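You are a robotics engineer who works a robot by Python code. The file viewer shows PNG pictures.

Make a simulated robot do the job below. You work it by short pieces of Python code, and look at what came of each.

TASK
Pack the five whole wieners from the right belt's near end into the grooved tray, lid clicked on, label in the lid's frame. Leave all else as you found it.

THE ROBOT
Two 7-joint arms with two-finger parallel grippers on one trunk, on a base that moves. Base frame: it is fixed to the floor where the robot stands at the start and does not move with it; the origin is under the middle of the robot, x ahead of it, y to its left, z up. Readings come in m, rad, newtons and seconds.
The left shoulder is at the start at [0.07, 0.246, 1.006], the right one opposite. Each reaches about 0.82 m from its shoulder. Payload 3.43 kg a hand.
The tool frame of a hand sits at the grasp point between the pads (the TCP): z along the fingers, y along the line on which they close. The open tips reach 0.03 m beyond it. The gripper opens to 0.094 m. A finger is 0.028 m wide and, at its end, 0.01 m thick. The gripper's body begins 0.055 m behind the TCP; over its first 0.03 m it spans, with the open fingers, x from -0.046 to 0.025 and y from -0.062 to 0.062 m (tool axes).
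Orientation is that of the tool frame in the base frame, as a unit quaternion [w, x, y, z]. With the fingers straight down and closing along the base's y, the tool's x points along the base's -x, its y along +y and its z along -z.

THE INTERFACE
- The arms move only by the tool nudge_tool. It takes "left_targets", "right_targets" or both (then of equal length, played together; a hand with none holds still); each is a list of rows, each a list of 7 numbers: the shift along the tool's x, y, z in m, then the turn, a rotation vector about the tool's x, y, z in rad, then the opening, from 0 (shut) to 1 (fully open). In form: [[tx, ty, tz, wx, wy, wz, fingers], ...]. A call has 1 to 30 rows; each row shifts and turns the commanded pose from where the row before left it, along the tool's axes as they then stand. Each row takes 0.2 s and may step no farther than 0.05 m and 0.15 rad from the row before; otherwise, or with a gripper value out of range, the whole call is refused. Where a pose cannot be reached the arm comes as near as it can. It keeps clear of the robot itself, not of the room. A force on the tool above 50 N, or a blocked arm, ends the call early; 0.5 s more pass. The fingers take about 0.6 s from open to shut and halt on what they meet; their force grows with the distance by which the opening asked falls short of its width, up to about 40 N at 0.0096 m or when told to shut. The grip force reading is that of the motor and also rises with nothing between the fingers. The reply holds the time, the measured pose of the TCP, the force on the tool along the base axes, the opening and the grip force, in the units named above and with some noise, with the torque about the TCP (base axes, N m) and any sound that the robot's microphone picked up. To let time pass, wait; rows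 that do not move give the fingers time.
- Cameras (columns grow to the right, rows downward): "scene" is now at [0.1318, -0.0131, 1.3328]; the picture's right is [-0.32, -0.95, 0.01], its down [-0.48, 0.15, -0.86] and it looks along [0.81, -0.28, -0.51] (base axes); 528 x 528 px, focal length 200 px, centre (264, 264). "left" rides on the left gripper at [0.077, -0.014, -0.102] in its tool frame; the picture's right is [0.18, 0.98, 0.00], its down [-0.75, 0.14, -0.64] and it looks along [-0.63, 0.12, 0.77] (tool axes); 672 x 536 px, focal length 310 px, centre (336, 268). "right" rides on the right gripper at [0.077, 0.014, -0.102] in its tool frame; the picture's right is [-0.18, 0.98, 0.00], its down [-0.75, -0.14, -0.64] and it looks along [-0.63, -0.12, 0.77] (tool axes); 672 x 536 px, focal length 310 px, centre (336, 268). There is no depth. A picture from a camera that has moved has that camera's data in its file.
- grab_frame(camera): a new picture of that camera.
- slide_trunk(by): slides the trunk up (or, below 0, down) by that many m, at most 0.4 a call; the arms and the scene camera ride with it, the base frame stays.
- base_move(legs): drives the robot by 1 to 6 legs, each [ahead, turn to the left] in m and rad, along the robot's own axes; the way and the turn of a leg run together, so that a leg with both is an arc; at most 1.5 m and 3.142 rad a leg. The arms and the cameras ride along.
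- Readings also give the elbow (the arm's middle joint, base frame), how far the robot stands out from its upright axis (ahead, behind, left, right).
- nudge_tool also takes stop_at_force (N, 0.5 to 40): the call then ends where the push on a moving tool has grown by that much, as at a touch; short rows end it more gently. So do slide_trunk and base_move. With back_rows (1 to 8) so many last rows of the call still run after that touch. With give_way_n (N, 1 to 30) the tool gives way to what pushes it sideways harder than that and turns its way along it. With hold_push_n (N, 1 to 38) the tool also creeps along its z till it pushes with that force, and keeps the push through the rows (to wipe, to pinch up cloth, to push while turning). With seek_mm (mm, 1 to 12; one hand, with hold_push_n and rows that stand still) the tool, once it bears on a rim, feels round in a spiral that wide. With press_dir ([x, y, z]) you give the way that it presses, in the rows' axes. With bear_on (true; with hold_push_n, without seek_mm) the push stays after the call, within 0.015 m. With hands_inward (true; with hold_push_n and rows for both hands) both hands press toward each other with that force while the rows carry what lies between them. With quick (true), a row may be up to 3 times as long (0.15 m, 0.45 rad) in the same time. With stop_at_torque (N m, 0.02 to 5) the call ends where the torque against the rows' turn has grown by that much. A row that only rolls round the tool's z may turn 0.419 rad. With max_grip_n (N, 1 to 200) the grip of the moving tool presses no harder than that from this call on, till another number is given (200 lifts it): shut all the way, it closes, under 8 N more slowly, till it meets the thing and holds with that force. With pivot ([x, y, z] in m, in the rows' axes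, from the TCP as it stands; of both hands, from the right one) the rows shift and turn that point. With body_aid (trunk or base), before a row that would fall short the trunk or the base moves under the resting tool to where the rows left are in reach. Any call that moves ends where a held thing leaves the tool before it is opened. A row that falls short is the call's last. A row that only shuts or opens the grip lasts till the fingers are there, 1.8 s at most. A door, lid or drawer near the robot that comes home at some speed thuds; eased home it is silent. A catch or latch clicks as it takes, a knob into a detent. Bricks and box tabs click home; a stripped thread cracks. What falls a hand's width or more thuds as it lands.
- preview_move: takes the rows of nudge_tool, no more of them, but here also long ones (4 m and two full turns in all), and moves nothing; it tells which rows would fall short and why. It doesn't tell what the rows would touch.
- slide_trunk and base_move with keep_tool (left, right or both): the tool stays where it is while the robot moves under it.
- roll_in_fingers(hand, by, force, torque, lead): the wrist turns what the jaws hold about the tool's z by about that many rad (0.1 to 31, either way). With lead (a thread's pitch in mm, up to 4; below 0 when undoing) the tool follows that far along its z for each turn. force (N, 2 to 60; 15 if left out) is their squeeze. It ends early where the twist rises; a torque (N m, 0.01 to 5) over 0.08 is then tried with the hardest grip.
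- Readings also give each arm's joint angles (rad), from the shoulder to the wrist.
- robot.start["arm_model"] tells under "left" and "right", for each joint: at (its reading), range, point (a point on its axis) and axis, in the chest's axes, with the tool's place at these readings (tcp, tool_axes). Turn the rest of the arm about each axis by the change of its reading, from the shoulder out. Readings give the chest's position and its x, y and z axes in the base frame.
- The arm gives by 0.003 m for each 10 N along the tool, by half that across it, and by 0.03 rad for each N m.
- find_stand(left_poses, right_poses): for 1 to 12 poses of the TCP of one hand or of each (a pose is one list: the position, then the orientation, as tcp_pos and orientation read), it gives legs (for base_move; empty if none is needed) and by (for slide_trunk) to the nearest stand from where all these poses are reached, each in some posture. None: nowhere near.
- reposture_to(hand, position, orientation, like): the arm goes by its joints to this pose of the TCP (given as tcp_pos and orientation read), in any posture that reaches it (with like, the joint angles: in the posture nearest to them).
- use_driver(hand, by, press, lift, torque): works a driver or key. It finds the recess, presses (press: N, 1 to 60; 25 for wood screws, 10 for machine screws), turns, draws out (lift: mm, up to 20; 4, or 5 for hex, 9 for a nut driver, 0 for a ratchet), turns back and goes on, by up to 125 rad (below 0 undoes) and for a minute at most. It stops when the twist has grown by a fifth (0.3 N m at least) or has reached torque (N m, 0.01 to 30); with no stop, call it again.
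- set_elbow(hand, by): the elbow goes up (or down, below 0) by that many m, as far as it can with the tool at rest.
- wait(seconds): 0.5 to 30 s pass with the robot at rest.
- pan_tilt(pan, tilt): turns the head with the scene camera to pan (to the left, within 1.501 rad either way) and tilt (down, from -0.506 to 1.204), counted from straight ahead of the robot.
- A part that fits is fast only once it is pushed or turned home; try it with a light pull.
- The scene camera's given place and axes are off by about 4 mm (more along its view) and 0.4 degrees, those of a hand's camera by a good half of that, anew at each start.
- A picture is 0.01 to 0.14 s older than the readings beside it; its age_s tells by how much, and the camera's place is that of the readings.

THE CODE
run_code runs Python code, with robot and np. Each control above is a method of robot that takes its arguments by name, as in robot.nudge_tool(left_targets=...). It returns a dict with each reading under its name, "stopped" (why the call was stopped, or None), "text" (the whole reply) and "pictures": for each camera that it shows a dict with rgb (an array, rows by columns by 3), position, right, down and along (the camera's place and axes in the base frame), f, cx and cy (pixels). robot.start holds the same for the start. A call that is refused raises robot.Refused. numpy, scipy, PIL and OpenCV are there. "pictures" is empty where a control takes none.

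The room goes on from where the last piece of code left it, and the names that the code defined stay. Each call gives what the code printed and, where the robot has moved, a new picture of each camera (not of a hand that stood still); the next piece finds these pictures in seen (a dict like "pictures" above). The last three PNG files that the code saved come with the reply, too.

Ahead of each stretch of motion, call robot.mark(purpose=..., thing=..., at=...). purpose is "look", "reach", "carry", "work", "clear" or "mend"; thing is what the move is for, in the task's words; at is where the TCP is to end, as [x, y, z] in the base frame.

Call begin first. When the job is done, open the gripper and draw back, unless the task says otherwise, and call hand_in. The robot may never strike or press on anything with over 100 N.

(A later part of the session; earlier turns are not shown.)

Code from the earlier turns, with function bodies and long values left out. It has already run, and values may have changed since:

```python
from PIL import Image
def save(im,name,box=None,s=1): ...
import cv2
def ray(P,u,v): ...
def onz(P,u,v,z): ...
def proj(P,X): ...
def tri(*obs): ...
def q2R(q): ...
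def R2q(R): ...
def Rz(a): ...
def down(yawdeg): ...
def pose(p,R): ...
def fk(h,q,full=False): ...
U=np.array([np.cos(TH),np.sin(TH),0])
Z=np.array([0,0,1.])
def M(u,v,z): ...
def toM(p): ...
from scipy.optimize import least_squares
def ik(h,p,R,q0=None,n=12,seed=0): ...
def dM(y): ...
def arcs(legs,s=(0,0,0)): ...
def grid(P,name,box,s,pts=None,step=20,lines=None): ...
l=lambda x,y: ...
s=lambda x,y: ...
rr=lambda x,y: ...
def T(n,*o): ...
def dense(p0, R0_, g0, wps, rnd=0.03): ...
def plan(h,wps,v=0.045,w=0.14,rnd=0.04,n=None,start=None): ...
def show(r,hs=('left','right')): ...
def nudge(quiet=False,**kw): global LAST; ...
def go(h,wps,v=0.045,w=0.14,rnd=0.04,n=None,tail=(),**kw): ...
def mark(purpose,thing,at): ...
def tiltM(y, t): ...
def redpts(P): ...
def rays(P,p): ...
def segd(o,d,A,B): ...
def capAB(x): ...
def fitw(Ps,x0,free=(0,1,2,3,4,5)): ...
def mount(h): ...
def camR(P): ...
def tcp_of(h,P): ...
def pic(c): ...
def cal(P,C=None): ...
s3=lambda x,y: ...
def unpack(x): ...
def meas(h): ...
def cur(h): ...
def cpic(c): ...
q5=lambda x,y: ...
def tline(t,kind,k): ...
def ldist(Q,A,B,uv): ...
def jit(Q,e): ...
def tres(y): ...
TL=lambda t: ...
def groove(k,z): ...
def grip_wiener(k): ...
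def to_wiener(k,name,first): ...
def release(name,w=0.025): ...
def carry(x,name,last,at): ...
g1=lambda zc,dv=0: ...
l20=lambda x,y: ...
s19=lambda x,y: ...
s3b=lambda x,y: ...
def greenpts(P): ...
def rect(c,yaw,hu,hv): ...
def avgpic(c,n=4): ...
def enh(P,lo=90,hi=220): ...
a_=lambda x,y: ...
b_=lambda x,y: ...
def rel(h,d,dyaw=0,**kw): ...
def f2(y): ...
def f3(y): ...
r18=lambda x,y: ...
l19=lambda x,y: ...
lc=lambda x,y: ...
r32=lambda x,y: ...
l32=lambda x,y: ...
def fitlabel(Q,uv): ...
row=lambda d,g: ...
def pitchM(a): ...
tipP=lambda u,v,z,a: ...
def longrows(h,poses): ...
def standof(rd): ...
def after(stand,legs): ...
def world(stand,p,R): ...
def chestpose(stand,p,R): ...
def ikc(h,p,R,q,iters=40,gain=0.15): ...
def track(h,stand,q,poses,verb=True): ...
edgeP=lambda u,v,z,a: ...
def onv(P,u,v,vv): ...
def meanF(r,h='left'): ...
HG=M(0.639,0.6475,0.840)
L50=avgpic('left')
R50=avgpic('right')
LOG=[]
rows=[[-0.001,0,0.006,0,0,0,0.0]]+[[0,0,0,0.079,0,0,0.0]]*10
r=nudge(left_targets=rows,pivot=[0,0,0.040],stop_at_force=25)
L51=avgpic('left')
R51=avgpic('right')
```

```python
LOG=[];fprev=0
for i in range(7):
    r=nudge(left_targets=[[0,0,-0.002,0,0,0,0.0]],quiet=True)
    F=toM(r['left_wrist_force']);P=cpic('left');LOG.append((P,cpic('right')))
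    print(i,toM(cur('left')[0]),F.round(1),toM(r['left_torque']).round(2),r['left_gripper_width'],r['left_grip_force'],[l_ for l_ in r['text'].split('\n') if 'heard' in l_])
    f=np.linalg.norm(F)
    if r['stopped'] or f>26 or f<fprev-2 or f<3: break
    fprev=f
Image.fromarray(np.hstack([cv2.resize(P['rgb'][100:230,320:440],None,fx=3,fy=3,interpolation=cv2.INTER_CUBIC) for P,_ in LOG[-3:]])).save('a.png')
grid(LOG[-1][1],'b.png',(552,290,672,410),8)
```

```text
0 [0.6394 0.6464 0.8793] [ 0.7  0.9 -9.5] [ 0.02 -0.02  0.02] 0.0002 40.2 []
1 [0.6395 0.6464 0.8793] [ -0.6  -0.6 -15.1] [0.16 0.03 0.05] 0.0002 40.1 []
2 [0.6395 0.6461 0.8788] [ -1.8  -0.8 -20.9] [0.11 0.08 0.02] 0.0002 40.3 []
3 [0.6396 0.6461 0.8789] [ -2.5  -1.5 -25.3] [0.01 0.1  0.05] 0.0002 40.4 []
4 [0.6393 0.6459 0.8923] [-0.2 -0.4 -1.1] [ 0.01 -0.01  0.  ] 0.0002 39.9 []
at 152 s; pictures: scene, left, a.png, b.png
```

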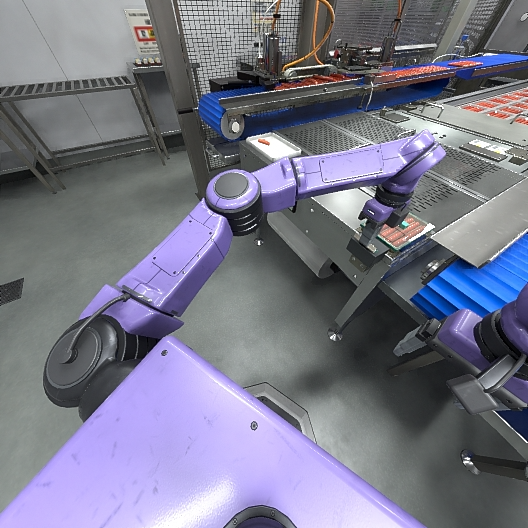

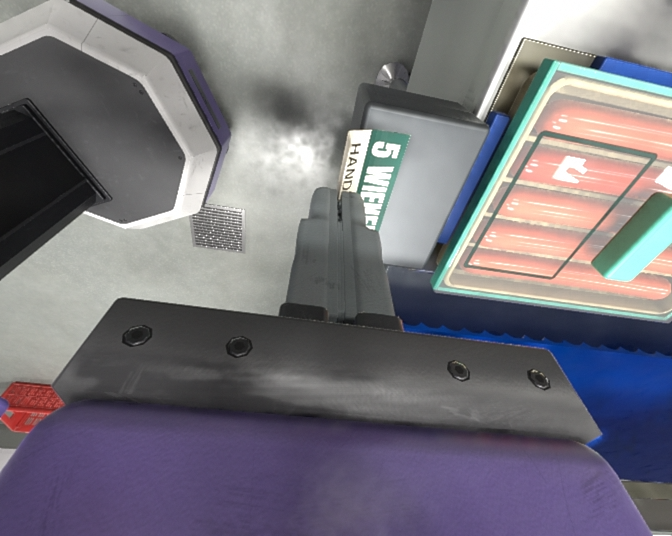

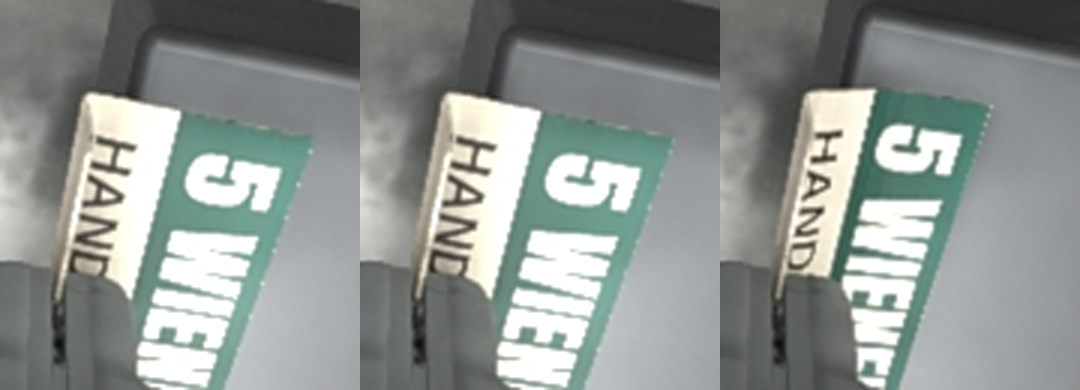

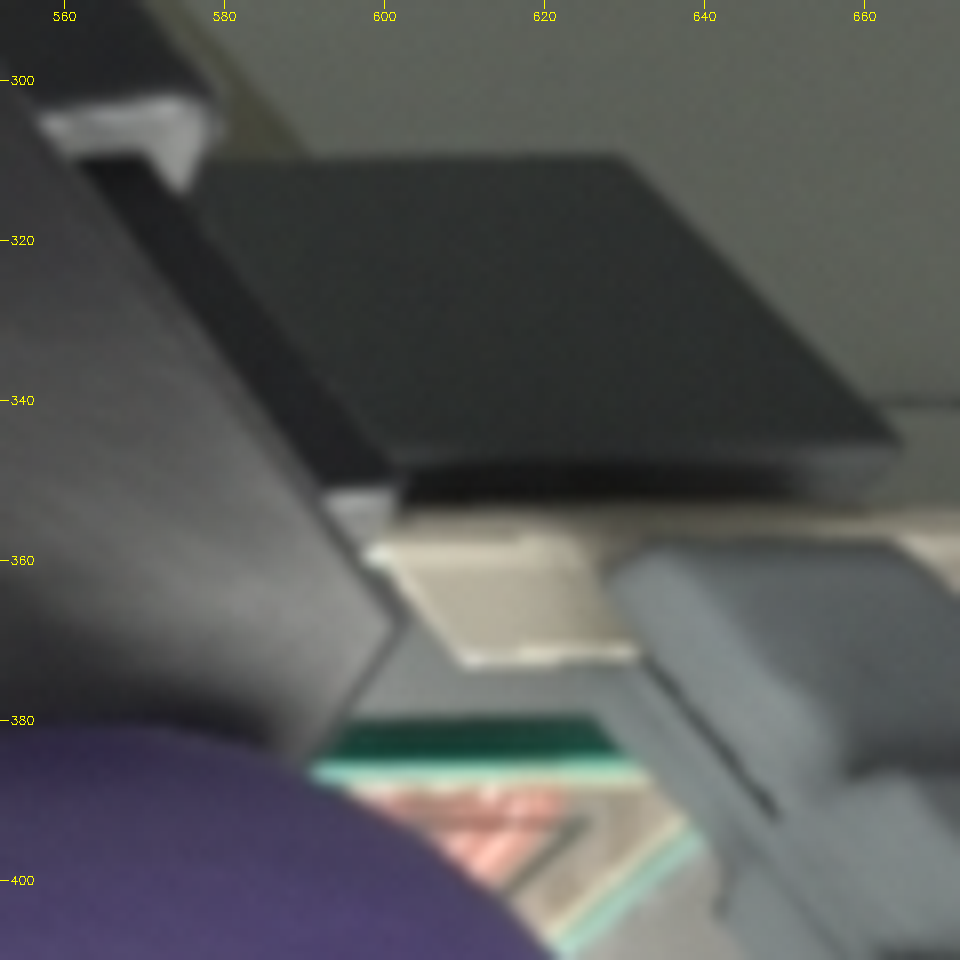

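```python
L52=avgpic('left')
print(toM(onz(cal(L51),424.7,145.8,0.8405)),toM(onz(cal(L52),411.3,134.8,0.8405)))
print(toM(onv(cal(L51),424.7,145.8,0.683)),toM(onv(cal(L52),411.3,134.8,0.683)),toM(onv(cal(L52),372,129.5,0.683)),toM(onv(cal(L52),349,130.5,0.683)),toM(onv(cal(L51),349.5,131.2,0.683)))
grid(L52,'a.png',(310,90,470,250),7,step=10)
grid(avgpic('scene'),'b.png',(320,195,420,290),10,step=10)
```

```text
[0.6735 0.6834 0.8405] [0.6698 0.6836 0.8405]
[0.674  0.683  0.8391] [0.6705 0.683  0.838 ] [0.6507 0.683  0.8422] [0.6396 0.683  0.8507] [0.6396 0.683  0.8389]
at 152 s; pictures: a.png, b.png
```

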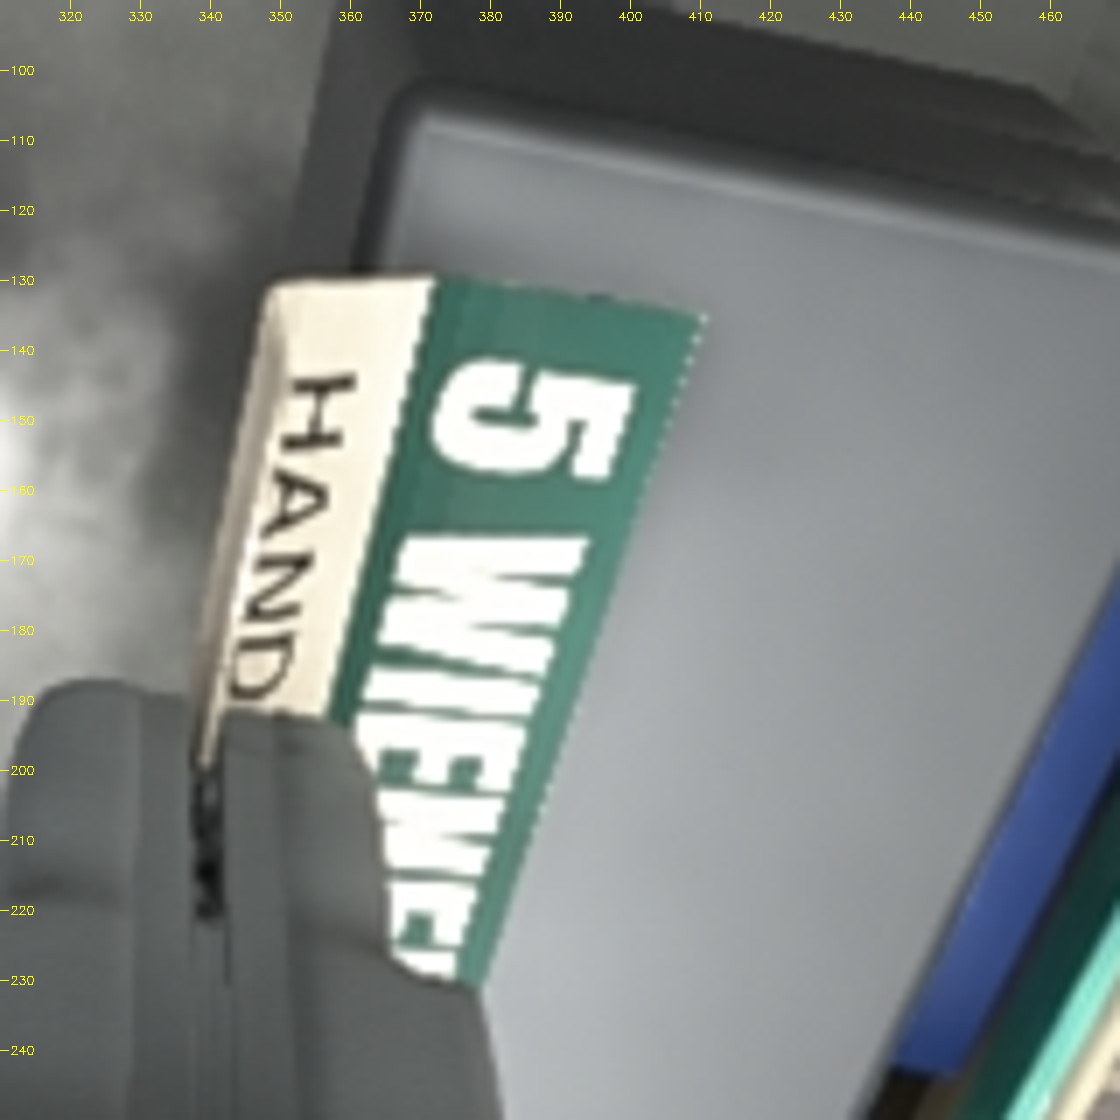

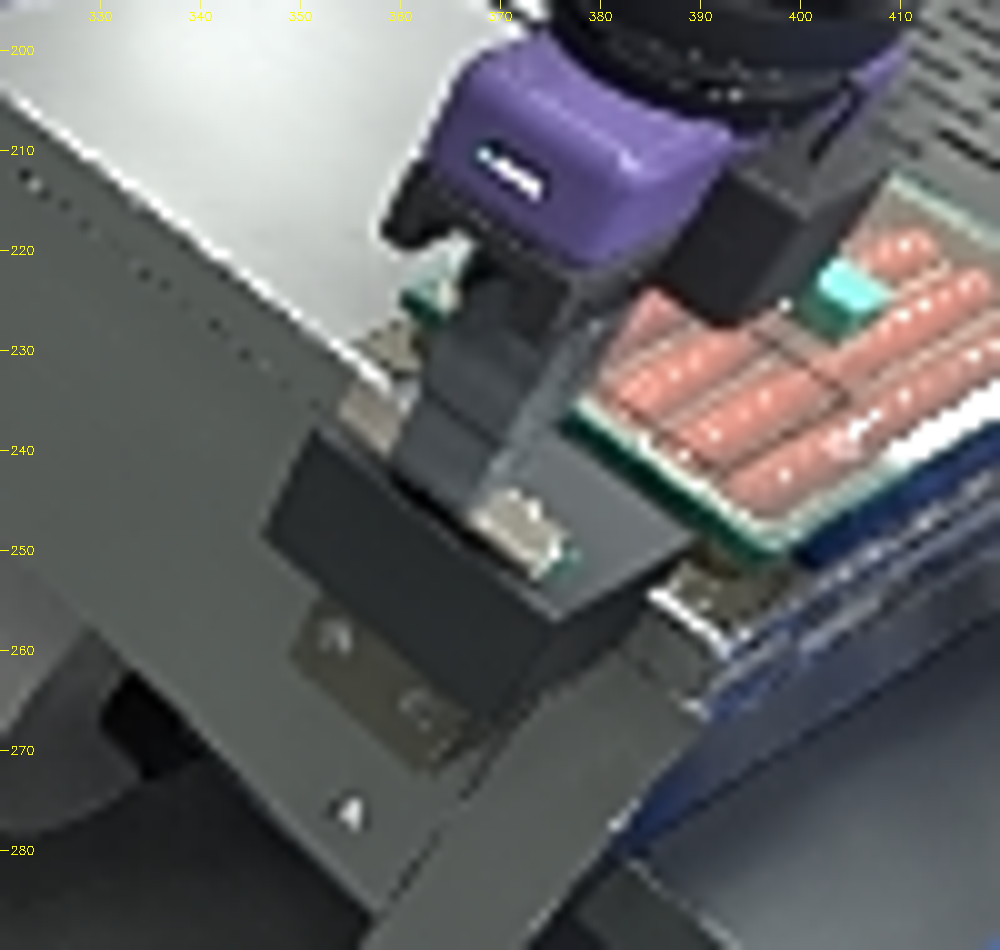

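```python
HL=0.0385
hingeP=lambda u,v,z,a: M(u,v,z)-pitchM(a)[:,2]*HL
mark('carry','label into the lid\'s frame',hingeP(0.750,0.654,0.845,50))
r=go('left',[(hingeP(0.644,0.6465,0.872,80),pitchM(80))],v=0.008,stop_at_force=10)
L53=cpic('left')
if not r['stopped']:
    wp=[(hingeP(0.67,0.648,0.89,70),pitchM(70)),(hingeP(0.755,0.654,0.882,50),pitchM(50))]
    r=go('left',wp,v=0.025,w=0.1)
    L54=avgpic('left');grid(L54,'a.png',(290,60,500,280),5,step=10)
    S54=avgpic('scene');grid(S54,'b.png',(340,185,440,280),10,step=10)
```

```text
t 153.8 stopped: None
  left [0.6375 0.6464 0.9103] x [ 0.003  1.    -0.003] z [ 0.17  -0.003 -0.985] F [-0.1, 0.2, 0.2] w 0.0002 gf 40.7 q [1.812, 0.218, 1.6, 1.173, 1.051, 1.93, 1.447] elb [0.3  0.78 1.03]
  > left joints allow a turn about the tool's z of: [4.363, -2.269]
t 155.7 stopped: None
  left [0.7307 0.6553 0.911 ] x [0.008 1.    0.003] z [ 0.638 -0.003 -0.77 ] F [0.3, -0.1, 0.2] w 0.0002 gf 40.1 q [1.646, 0.229, 1.737, 1.197, 0.838, 1.372, 1.723] elb [0.31 0.79 0.99]
  > left joints allow a turn about the tool's z of: [4.887, -1.745]
at 156 s; pictures: scene, left, a.png, b.png
```

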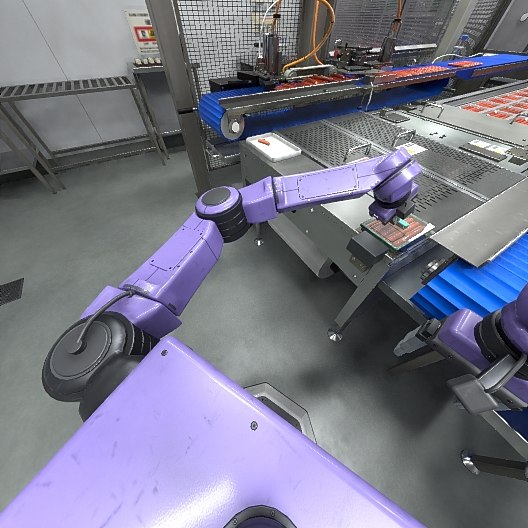

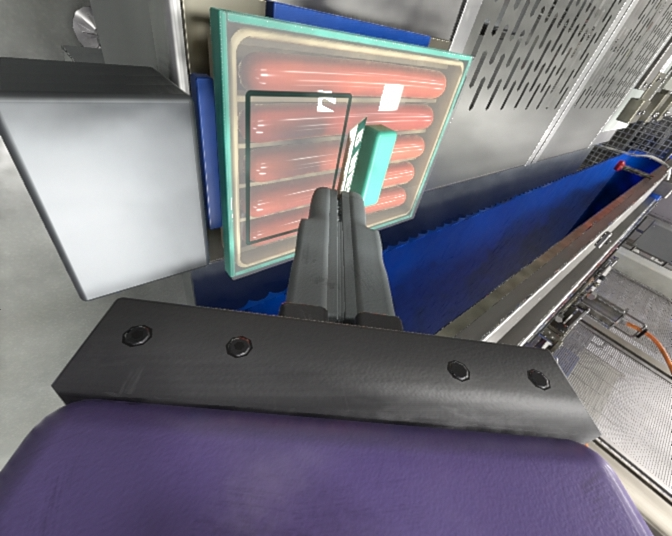

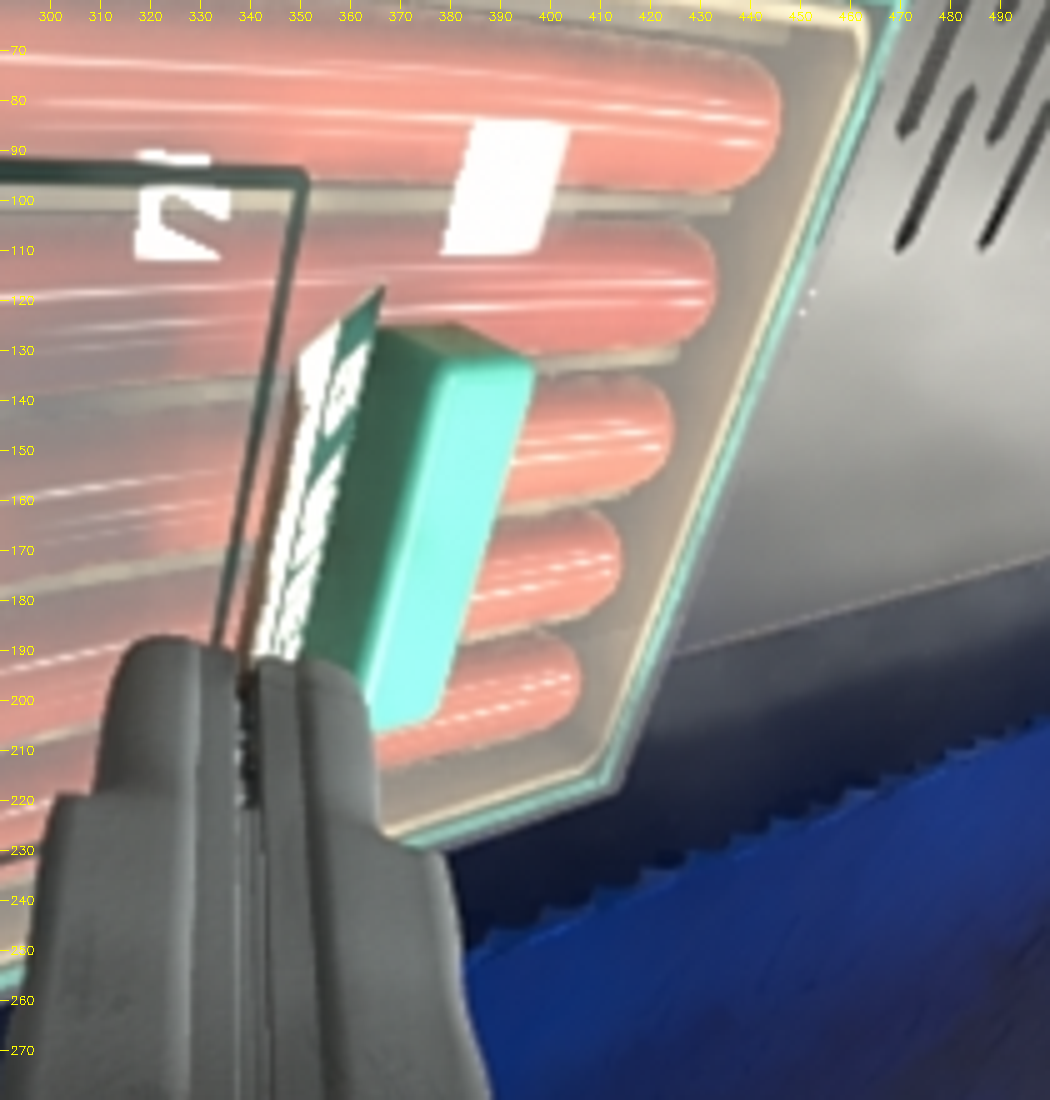

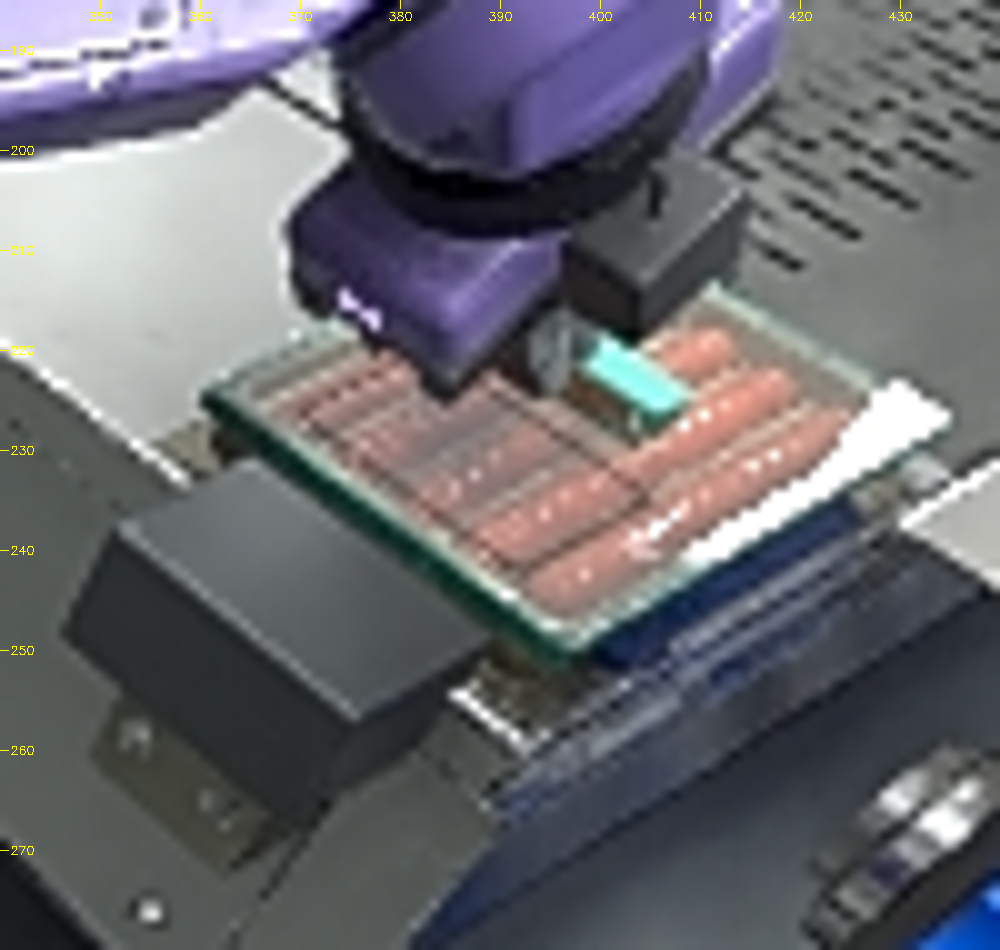

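```python
cL54=cal(L54)
grid(L54,'a.png',(230,80,380,255),6,step=10)
grid(L52,'b.png',(455,120,665,290),5,step=10)
p,R=tcp_of('left',L54);print(toM(p))
for off in (0.035,0.036,0.037):
    vv=toM(p)[1]+off
    A=[onv(cL54,*q,vv) for q in [(366.8,116.8),(349.8,131),(350.5,145.5)]]
    print(off,[toM(a) for a in A],np.linalg.norm(A[0]-A[1]),np.linalg.norm(A[1]-A[2]),[R.T@(a-p) for a in A])
```

```text
[0.73   0.6543 0.9113]
0.035 [array([0.7889, 0.6893, 0.858 ]), array([0.7607, 0.6893, 0.8757]), array([0.7479, 0.6893, 0.8905])] 0.0332306837167917 0.019562039720597987 [array([0.0352, 0.011 , 0.0786]), array([0.0351, 0.0006, 0.047 ]), array([0.035 , 0.0003, 0.0274])]
0.036 [array([0.7856, 0.6903, 0.861 ]), array([0.7582, 0.6903, 0.8783]), array([0.7457, 0.6903, 0.8927])] 0.03241540668228702 0.019082107322330344 [array([0.0362, 0.0104, 0.0742]), array([0.0361, 0.0003, 0.0434]), array([ 0.036 , -0.0001,  0.0243])]
0.037 [array([0.7824, 0.6913, 0.864 ]), array([0.7556, 0.6913, 0.8808]), array([0.7434, 0.6913, 0.8949])] 0.0316001296477822 0.01860217492406266 [array([0.0372, 0.0098, 0.0698]), array([ 0.0371, -0.    ,  0.0397]), array([ 0.037 , -0.0004,  0.0211])]
at 156 s; pictures: a.png, b.png
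```

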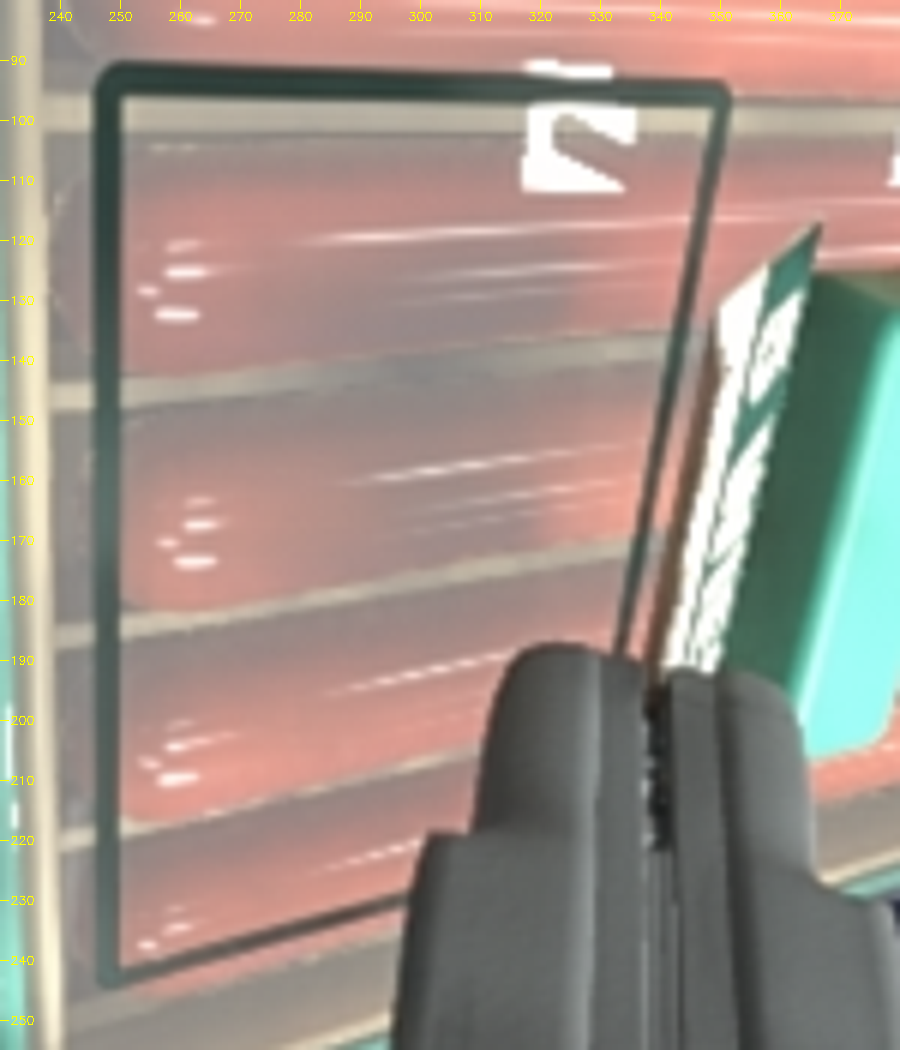

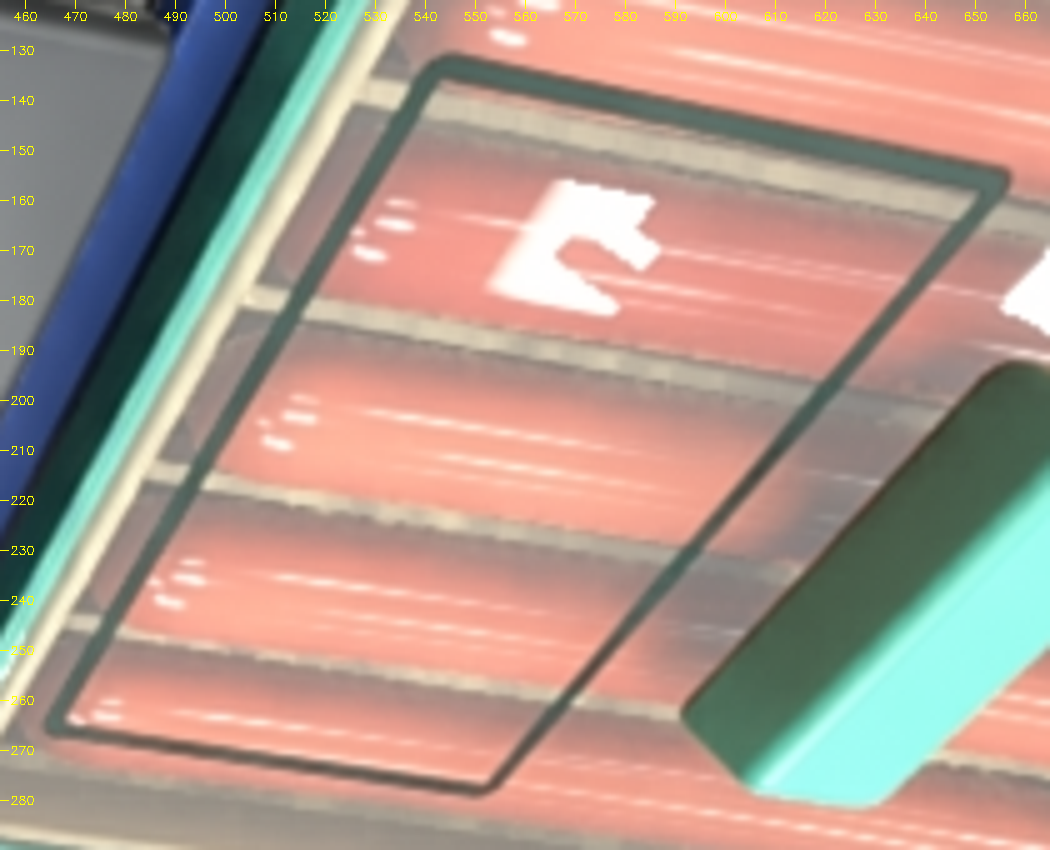

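```python
def fitframe(Q,uv,zfix=None):
    def f(y):
        c=M(y[0],y[1],y[2] if zfix is None else zfix);Rl=Rz(y[3])
        return np.concatenate([proj(Q,c+Rl@M(i*.0308,j*.0408,0))-o for (i,j),o in zip([(-1,1),(-1,-1),(1,-1),(1,1)],uv) if o is not None]+[[(y[2]-.841)*1]])
    so=least_squares(f,[.759,.655,.841,0],x_scale=.001);return so.x,so.fun.round(1)
uv54=[(230+107/6,80+77/6),(230+108/6,80+983/6),None,(230+724/6,80+95/6)]
uv52=[(455+x/5,120+y/5) for x,y in [(440,65),(50,728),(487,793),(1003,182)]]
for z in (None,0.8412):
    print(fitframe(cL54,uv54,z));print(fitframe(cal(L52),uv52,z))
print(toM(p+R@np.array([0.002,0.010,0.0705])),toM(R.T))
# label yaw in the fingers: far edge and hinge line as seen
for q1,q2,y_ in [((366.8,116.8),(349.3,191.5),0.010)]:
    out=[]
    for q in (q1,q2):
        o,d=ray(cL54,*q);o=R.T@(o-p);d=R.T@d;out.append(o+d*(y_-o[1])/d[1])
    print(out)
```

```text
(array([0.7591, 0.6544, 0.8421, 0.0021]), array([-0. ,  0.3, -0.3, -0.2,  0.3, -0.2,  0. ]))
(array([ 0.7606,  0.6549,  0.8412, -0.0007]), array([-0.2, -0.1,  0.1,  0. ,  0. , -0.1,  0.1,  0.2,  0. ]))
(array([0.7596, 0.6541, 0.841 , 0.0018]), array([ 0.1,  0.5, -0.3, -0.9, -0.2, -0.1,  0. ]))
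(array([ 0.7606,  0.6549,  0.841 , -0.0007]), array([-0.2, -0.1,  0.1,  0. ,  0. , -0.2,  0.1,  0.2,  0. ]))
[0.7827 0.6561 0.8634] [[ 0.0074  1.      0.0044]
 [ 0.7696 -0.0085  0.6385]
 [ 0.6385 -0.0013 -0.7696]]
[array([0.0369, 0.01  , 0.071 ]), array([-0.0045,  0.01  ,  0.0696])]
at 156 s; pictures: none, as the robot has not moved
```

```python
FC=np.array([0.760,0.6545,0.8413])
RP50=Rz(np.radians(0.5))@pitchM(50)
farP=lambda u,v,z,R=RP50: M(u,v,z)-R@np.array([0.002,0.010,0.0705])
hinP=lambda u,v,z,R=RP50: M(u,v,z)-R@np.array([0.002,0.0,0.039])
r=go('left',[(farP(0.784,FC[1],0.8438),RP50)],v=0.01)
L55=avgpic('left');cL55=cal(L55);p,R=cur('left');print(toM(p+R@np.array([0.002,0.010,0.0705])))
grid(cL55,'a.png',(240,80,410,270),6,step=10,lines=[rect(M(*FC),0,.025,.035)])
```

```text
t 157.0 stopped: None
  left [0.7298 0.6536 0.8924] x [-0.001  1.    -0.003] z [ 0.646 -0.002 -0.763] F [-0.1, 0.8, 0.6] w 0.0002 gf 40.1 q [1.609, 0.234, 1.726, 1.216, 0.812, 1.335, 1.77] elb [0.31 0.79 0.98]
  > left joints allow a turn about the tool's z of: [4.887, -1.745]
[0.7832 0.6544 0.8454]
at 157 s; pictures: scene, left, a.png
```

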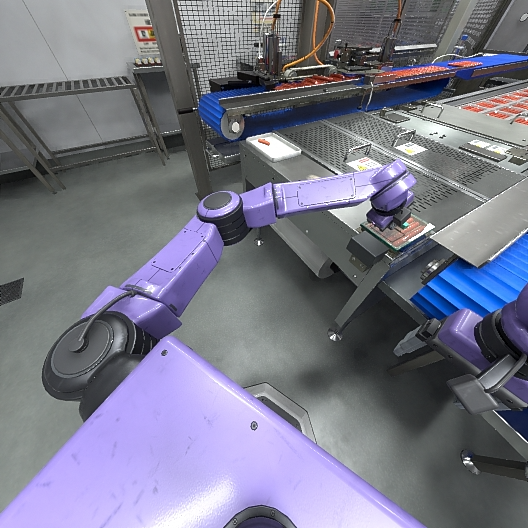

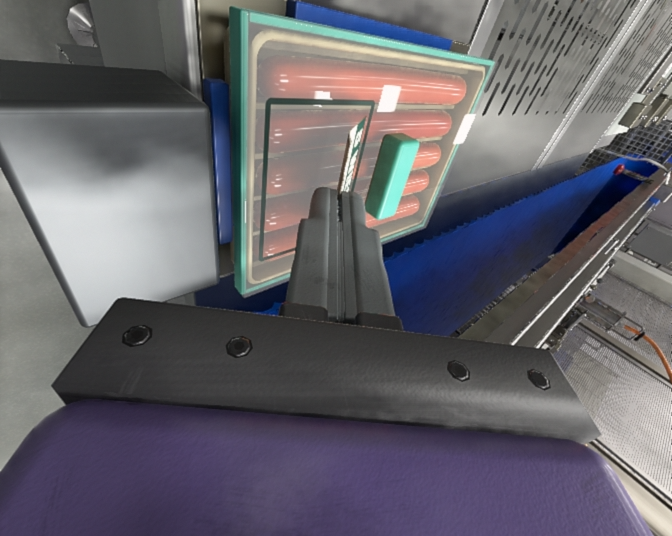

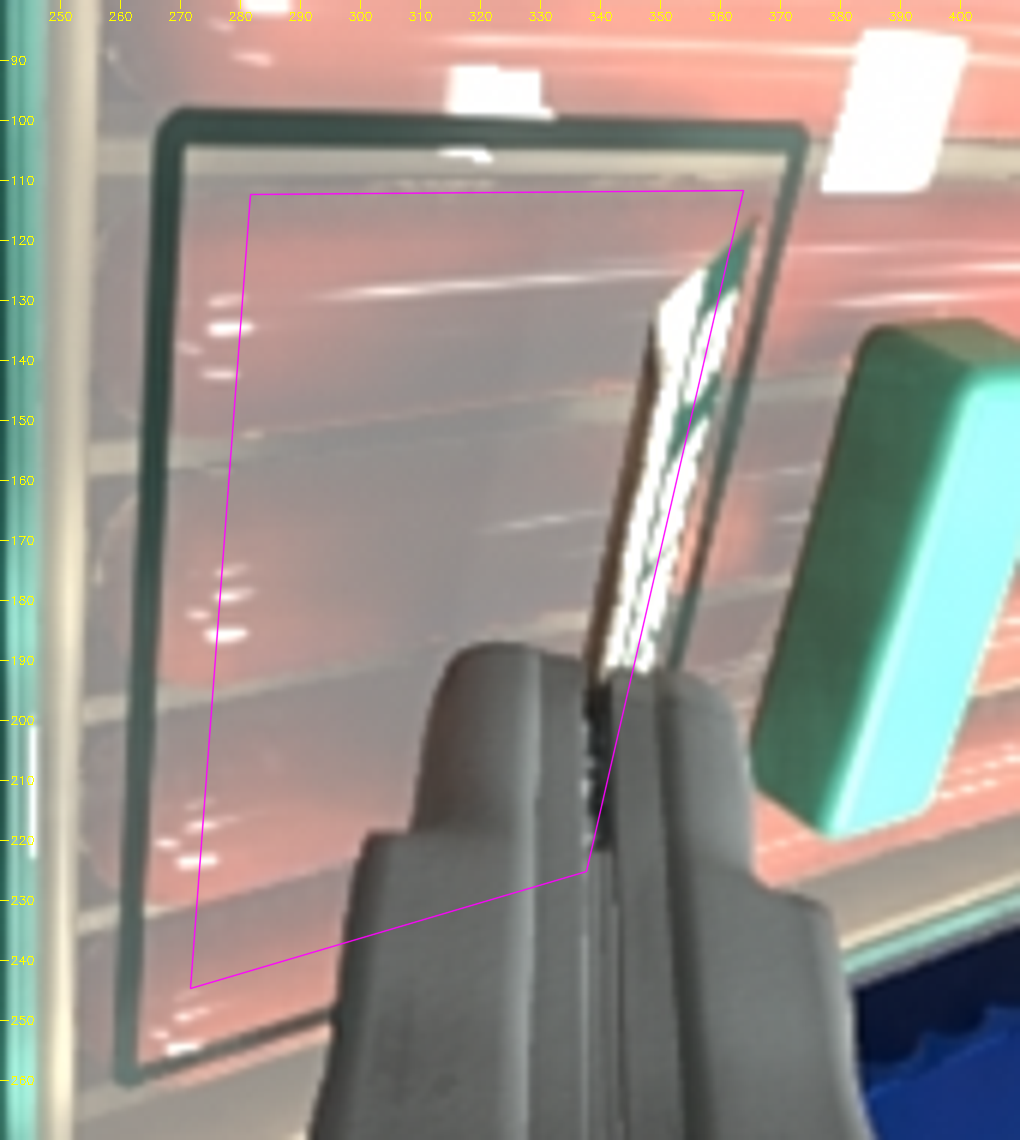

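```python
wp=[(farP(0.7843,FC[1],0.8415),RP50),(hinP(0.7532,FC[1],0.852),None),(hinP(0.7515,FC[1],0.8438),None)]
r=go('left',wp,v=0.004,rnd=0.003,stop_at_force=4)
L56=avgpic('left');cL56=cal(L56);p,R=cur('left');print(toM(p+R@np.array([0.002,0.0,0.039])))
grid(cL56,'a.png',(260,85,430,275),6,step=10,lines=[rect(M(*FC),0,.025,.035)])
```

```text
t 158.7 stopped: None
  left [0.7265 0.6522 0.8726] x [-0.009  1.    -0.002] z [ 0.647  0.004 -0.762] F [0.2, -0.3, 0.7] w 0.0002 gf 39.8 q [1.58, 0.251, 1.712, 1.255, 0.782, 1.312, 1.815] elb [0.31 0.8  0.97]
  > left joints allow a turn about the tool's z of: [4.887, -1.745]
[0.7516 0.654  0.8428]
at 159 s; pictures: scene, left, a.png
```

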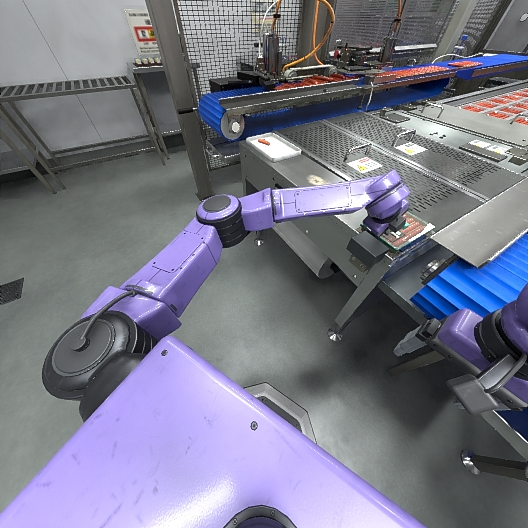

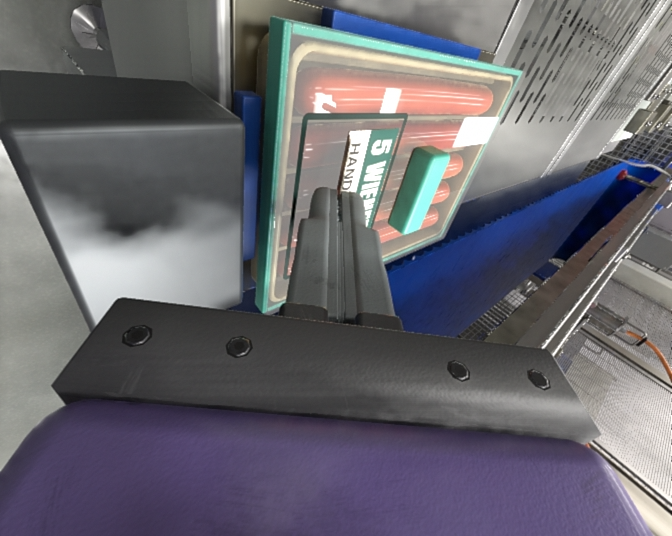

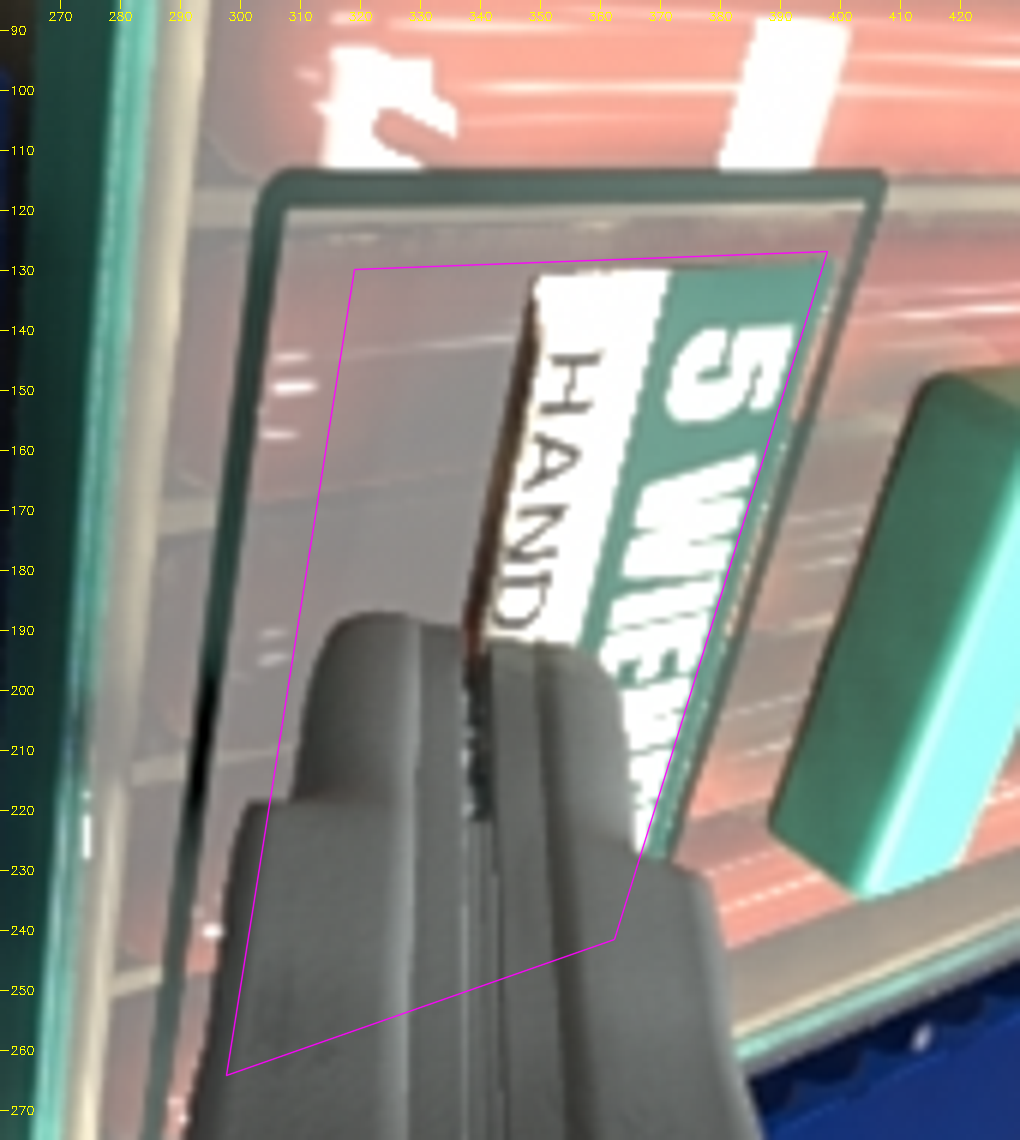

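```python
c56=lambda x,y:(260+x/6,85+y/6)
for z in (0.8413,0.8423,0.8433):
    print(z,'label',[toM(onz(cL56,*c56(*q),z))[:2] for q in [(838,259),(664,858),(536,276)]])
print('frame',[toM(onz(cL56,*c56(*q),0.8413))[:2] for q in [(876,185),(677,862),(272,189),(150,1138)]])
grid(cL56,'a.png',(345,110,415,240),9,step=10)
```

```text
0.8413 label [array([0.7868, 0.6888]), array([0.7892, 0.6287]), array([0.7521, 0.6885])]
0.8423 label [array([0.7854, 0.6892]), array([0.7878, 0.6297]), array([0.751 , 0.6889])]
0.8433 label [array([0.784 , 0.6896]), array([0.7864, 0.6307]), array([0.75  , 0.6893])]
frame [array([0.7887, 0.6946]), array([0.7917, 0.6275]), array([0.7274, 0.6945]), array([0.7275, 0.615 ])]
at 159 s; pictures: a.png
```

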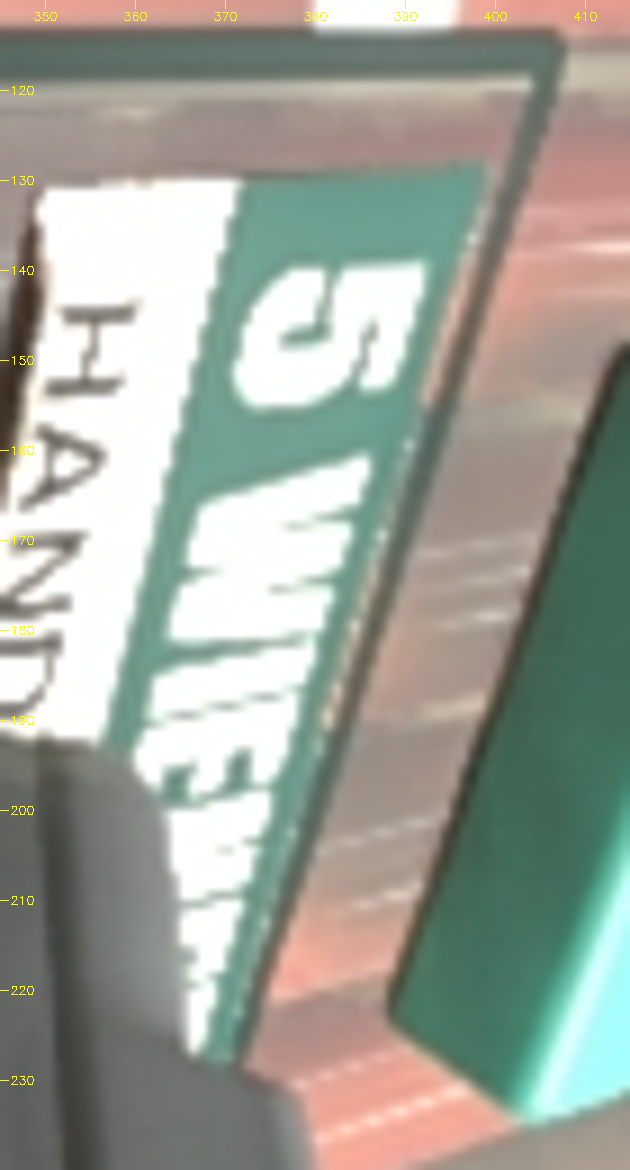

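```python
p,R=cur('left')
r=nudge(left_targets=[row((-0.001,0,0.0002),0.0)]*3,stop_at_force=3)
L57=avgpic('left');cL57=cal(L57);p,R=cur('left');print(toM(p+R@np.array([0.002,0.0,0.039])),toM(r['left_wrist_force']))
grid(cL57,'a.png',(260,85,430,275),6,step=10)
```

```text
t 159.7 stopped: stopped in row 3 (left hand): the force on the tool changed by as much as was asked; the commanded pose now lies on the row's line, as far along as the tool got
  left [0.7265 0.6523 0.8726] x [-0.007  1.    -0.002] z [ 0.648  0.003 -0.762] F [1.1, -1.2, 0.7] w 0.0002 gf 40.2 q [1.58, 0.253, 1.714, 1.255, 0.784, 1.312, 1.815] elb [0.31 0.8  0.97]
  > left joints allow a turn about the tool's z of: [4.887, -1.745]
  > stopped in row 3 (left hand): the force on the tool changed by as much as was asked; the commanded pose now lies on the row's line, as far along as the tool got
[0.7516 0.6541 0.8427] [ 1.6129 -0.2206  0.7   ]
at 160 s; pictures: scene, a.png
```

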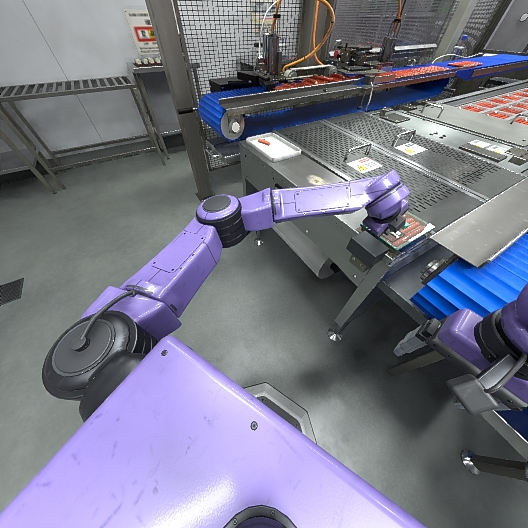

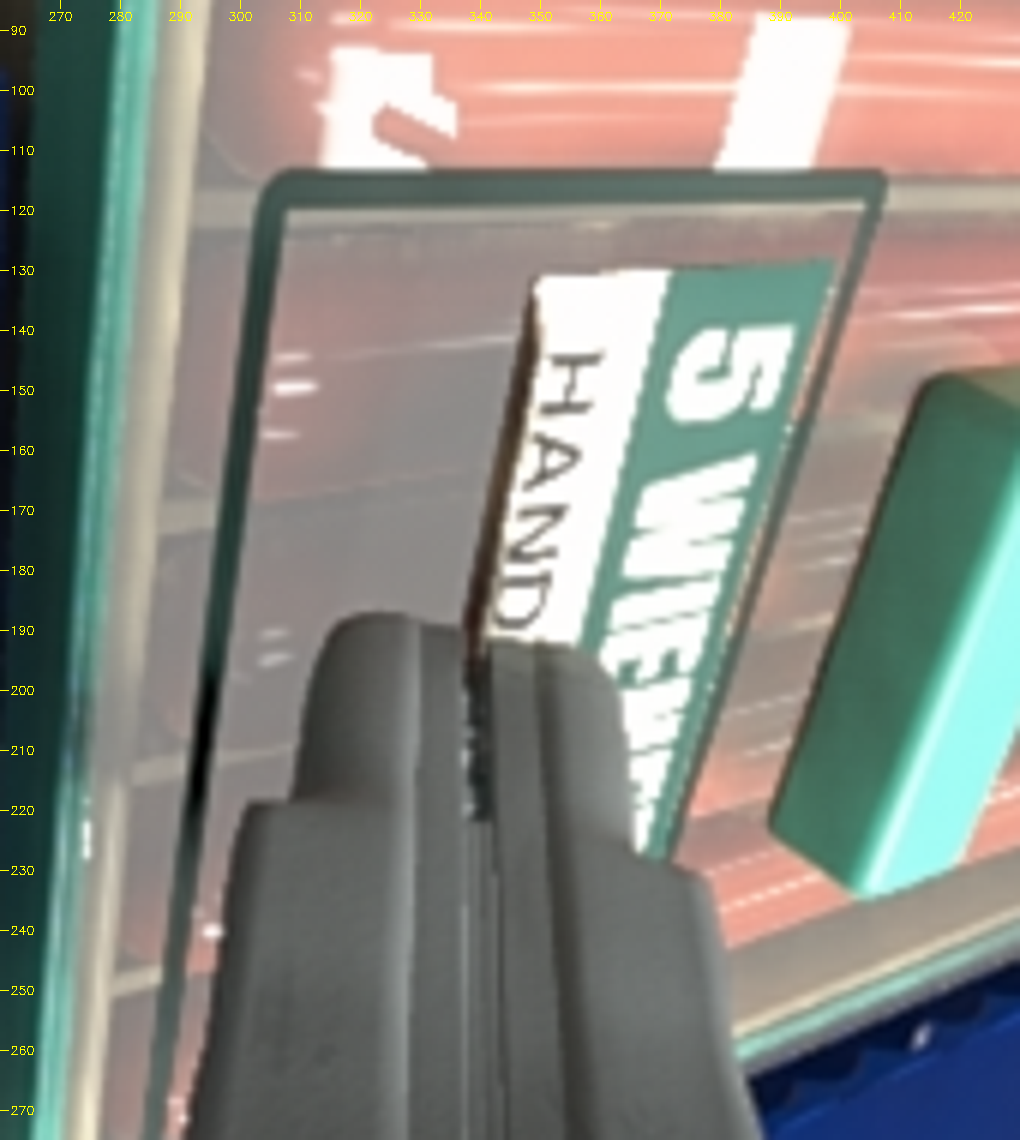

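```python
p,R=cur('left')
mark('clear','label',p+R@np.array([0,0.004,-0.018]))
G6=0.006/0.094
r=nudge(left_targets=[[0,0,0.0004,0,0,0,G6]],quiet=True)
print(r['left_gripper_width'],toM(r['left_wrist_force']))
if r['left_gripper_width']>0.003:
    r=nudge(left_targets=[[0,0.0015,-0.003,0,0,0,G6],[0,0.0005,-0.006,0,0,0,G6],[0,0.0005,-0.006,0,0,0,G6],[0,0.0015,-0.004,0,0,0,G6]])
    L58=avgpic('left');grid(cal(L58),'a.png',(260,85,430,275),6,step=10)
```

```text
0.0059 [2.6261 0.7506 5.6   ]
t 161.6 stopped: None
  left [0.7185 0.6524 0.8886] x [-0.011  1.     0.002] z [ 0.642  0.009 -0.767] F [0.0, 0.2, -0.1] w 0.0064 gf 0.1 q [1.611, 0.271, 1.714, 1.29, 0.794, 1.354, 1.81] elb [0.3  0.8  0.98]
  > left joints allow a turn about the tool's z of: [4.887, -1.745]
at 162 s; pictures: scene, left, a.png
```

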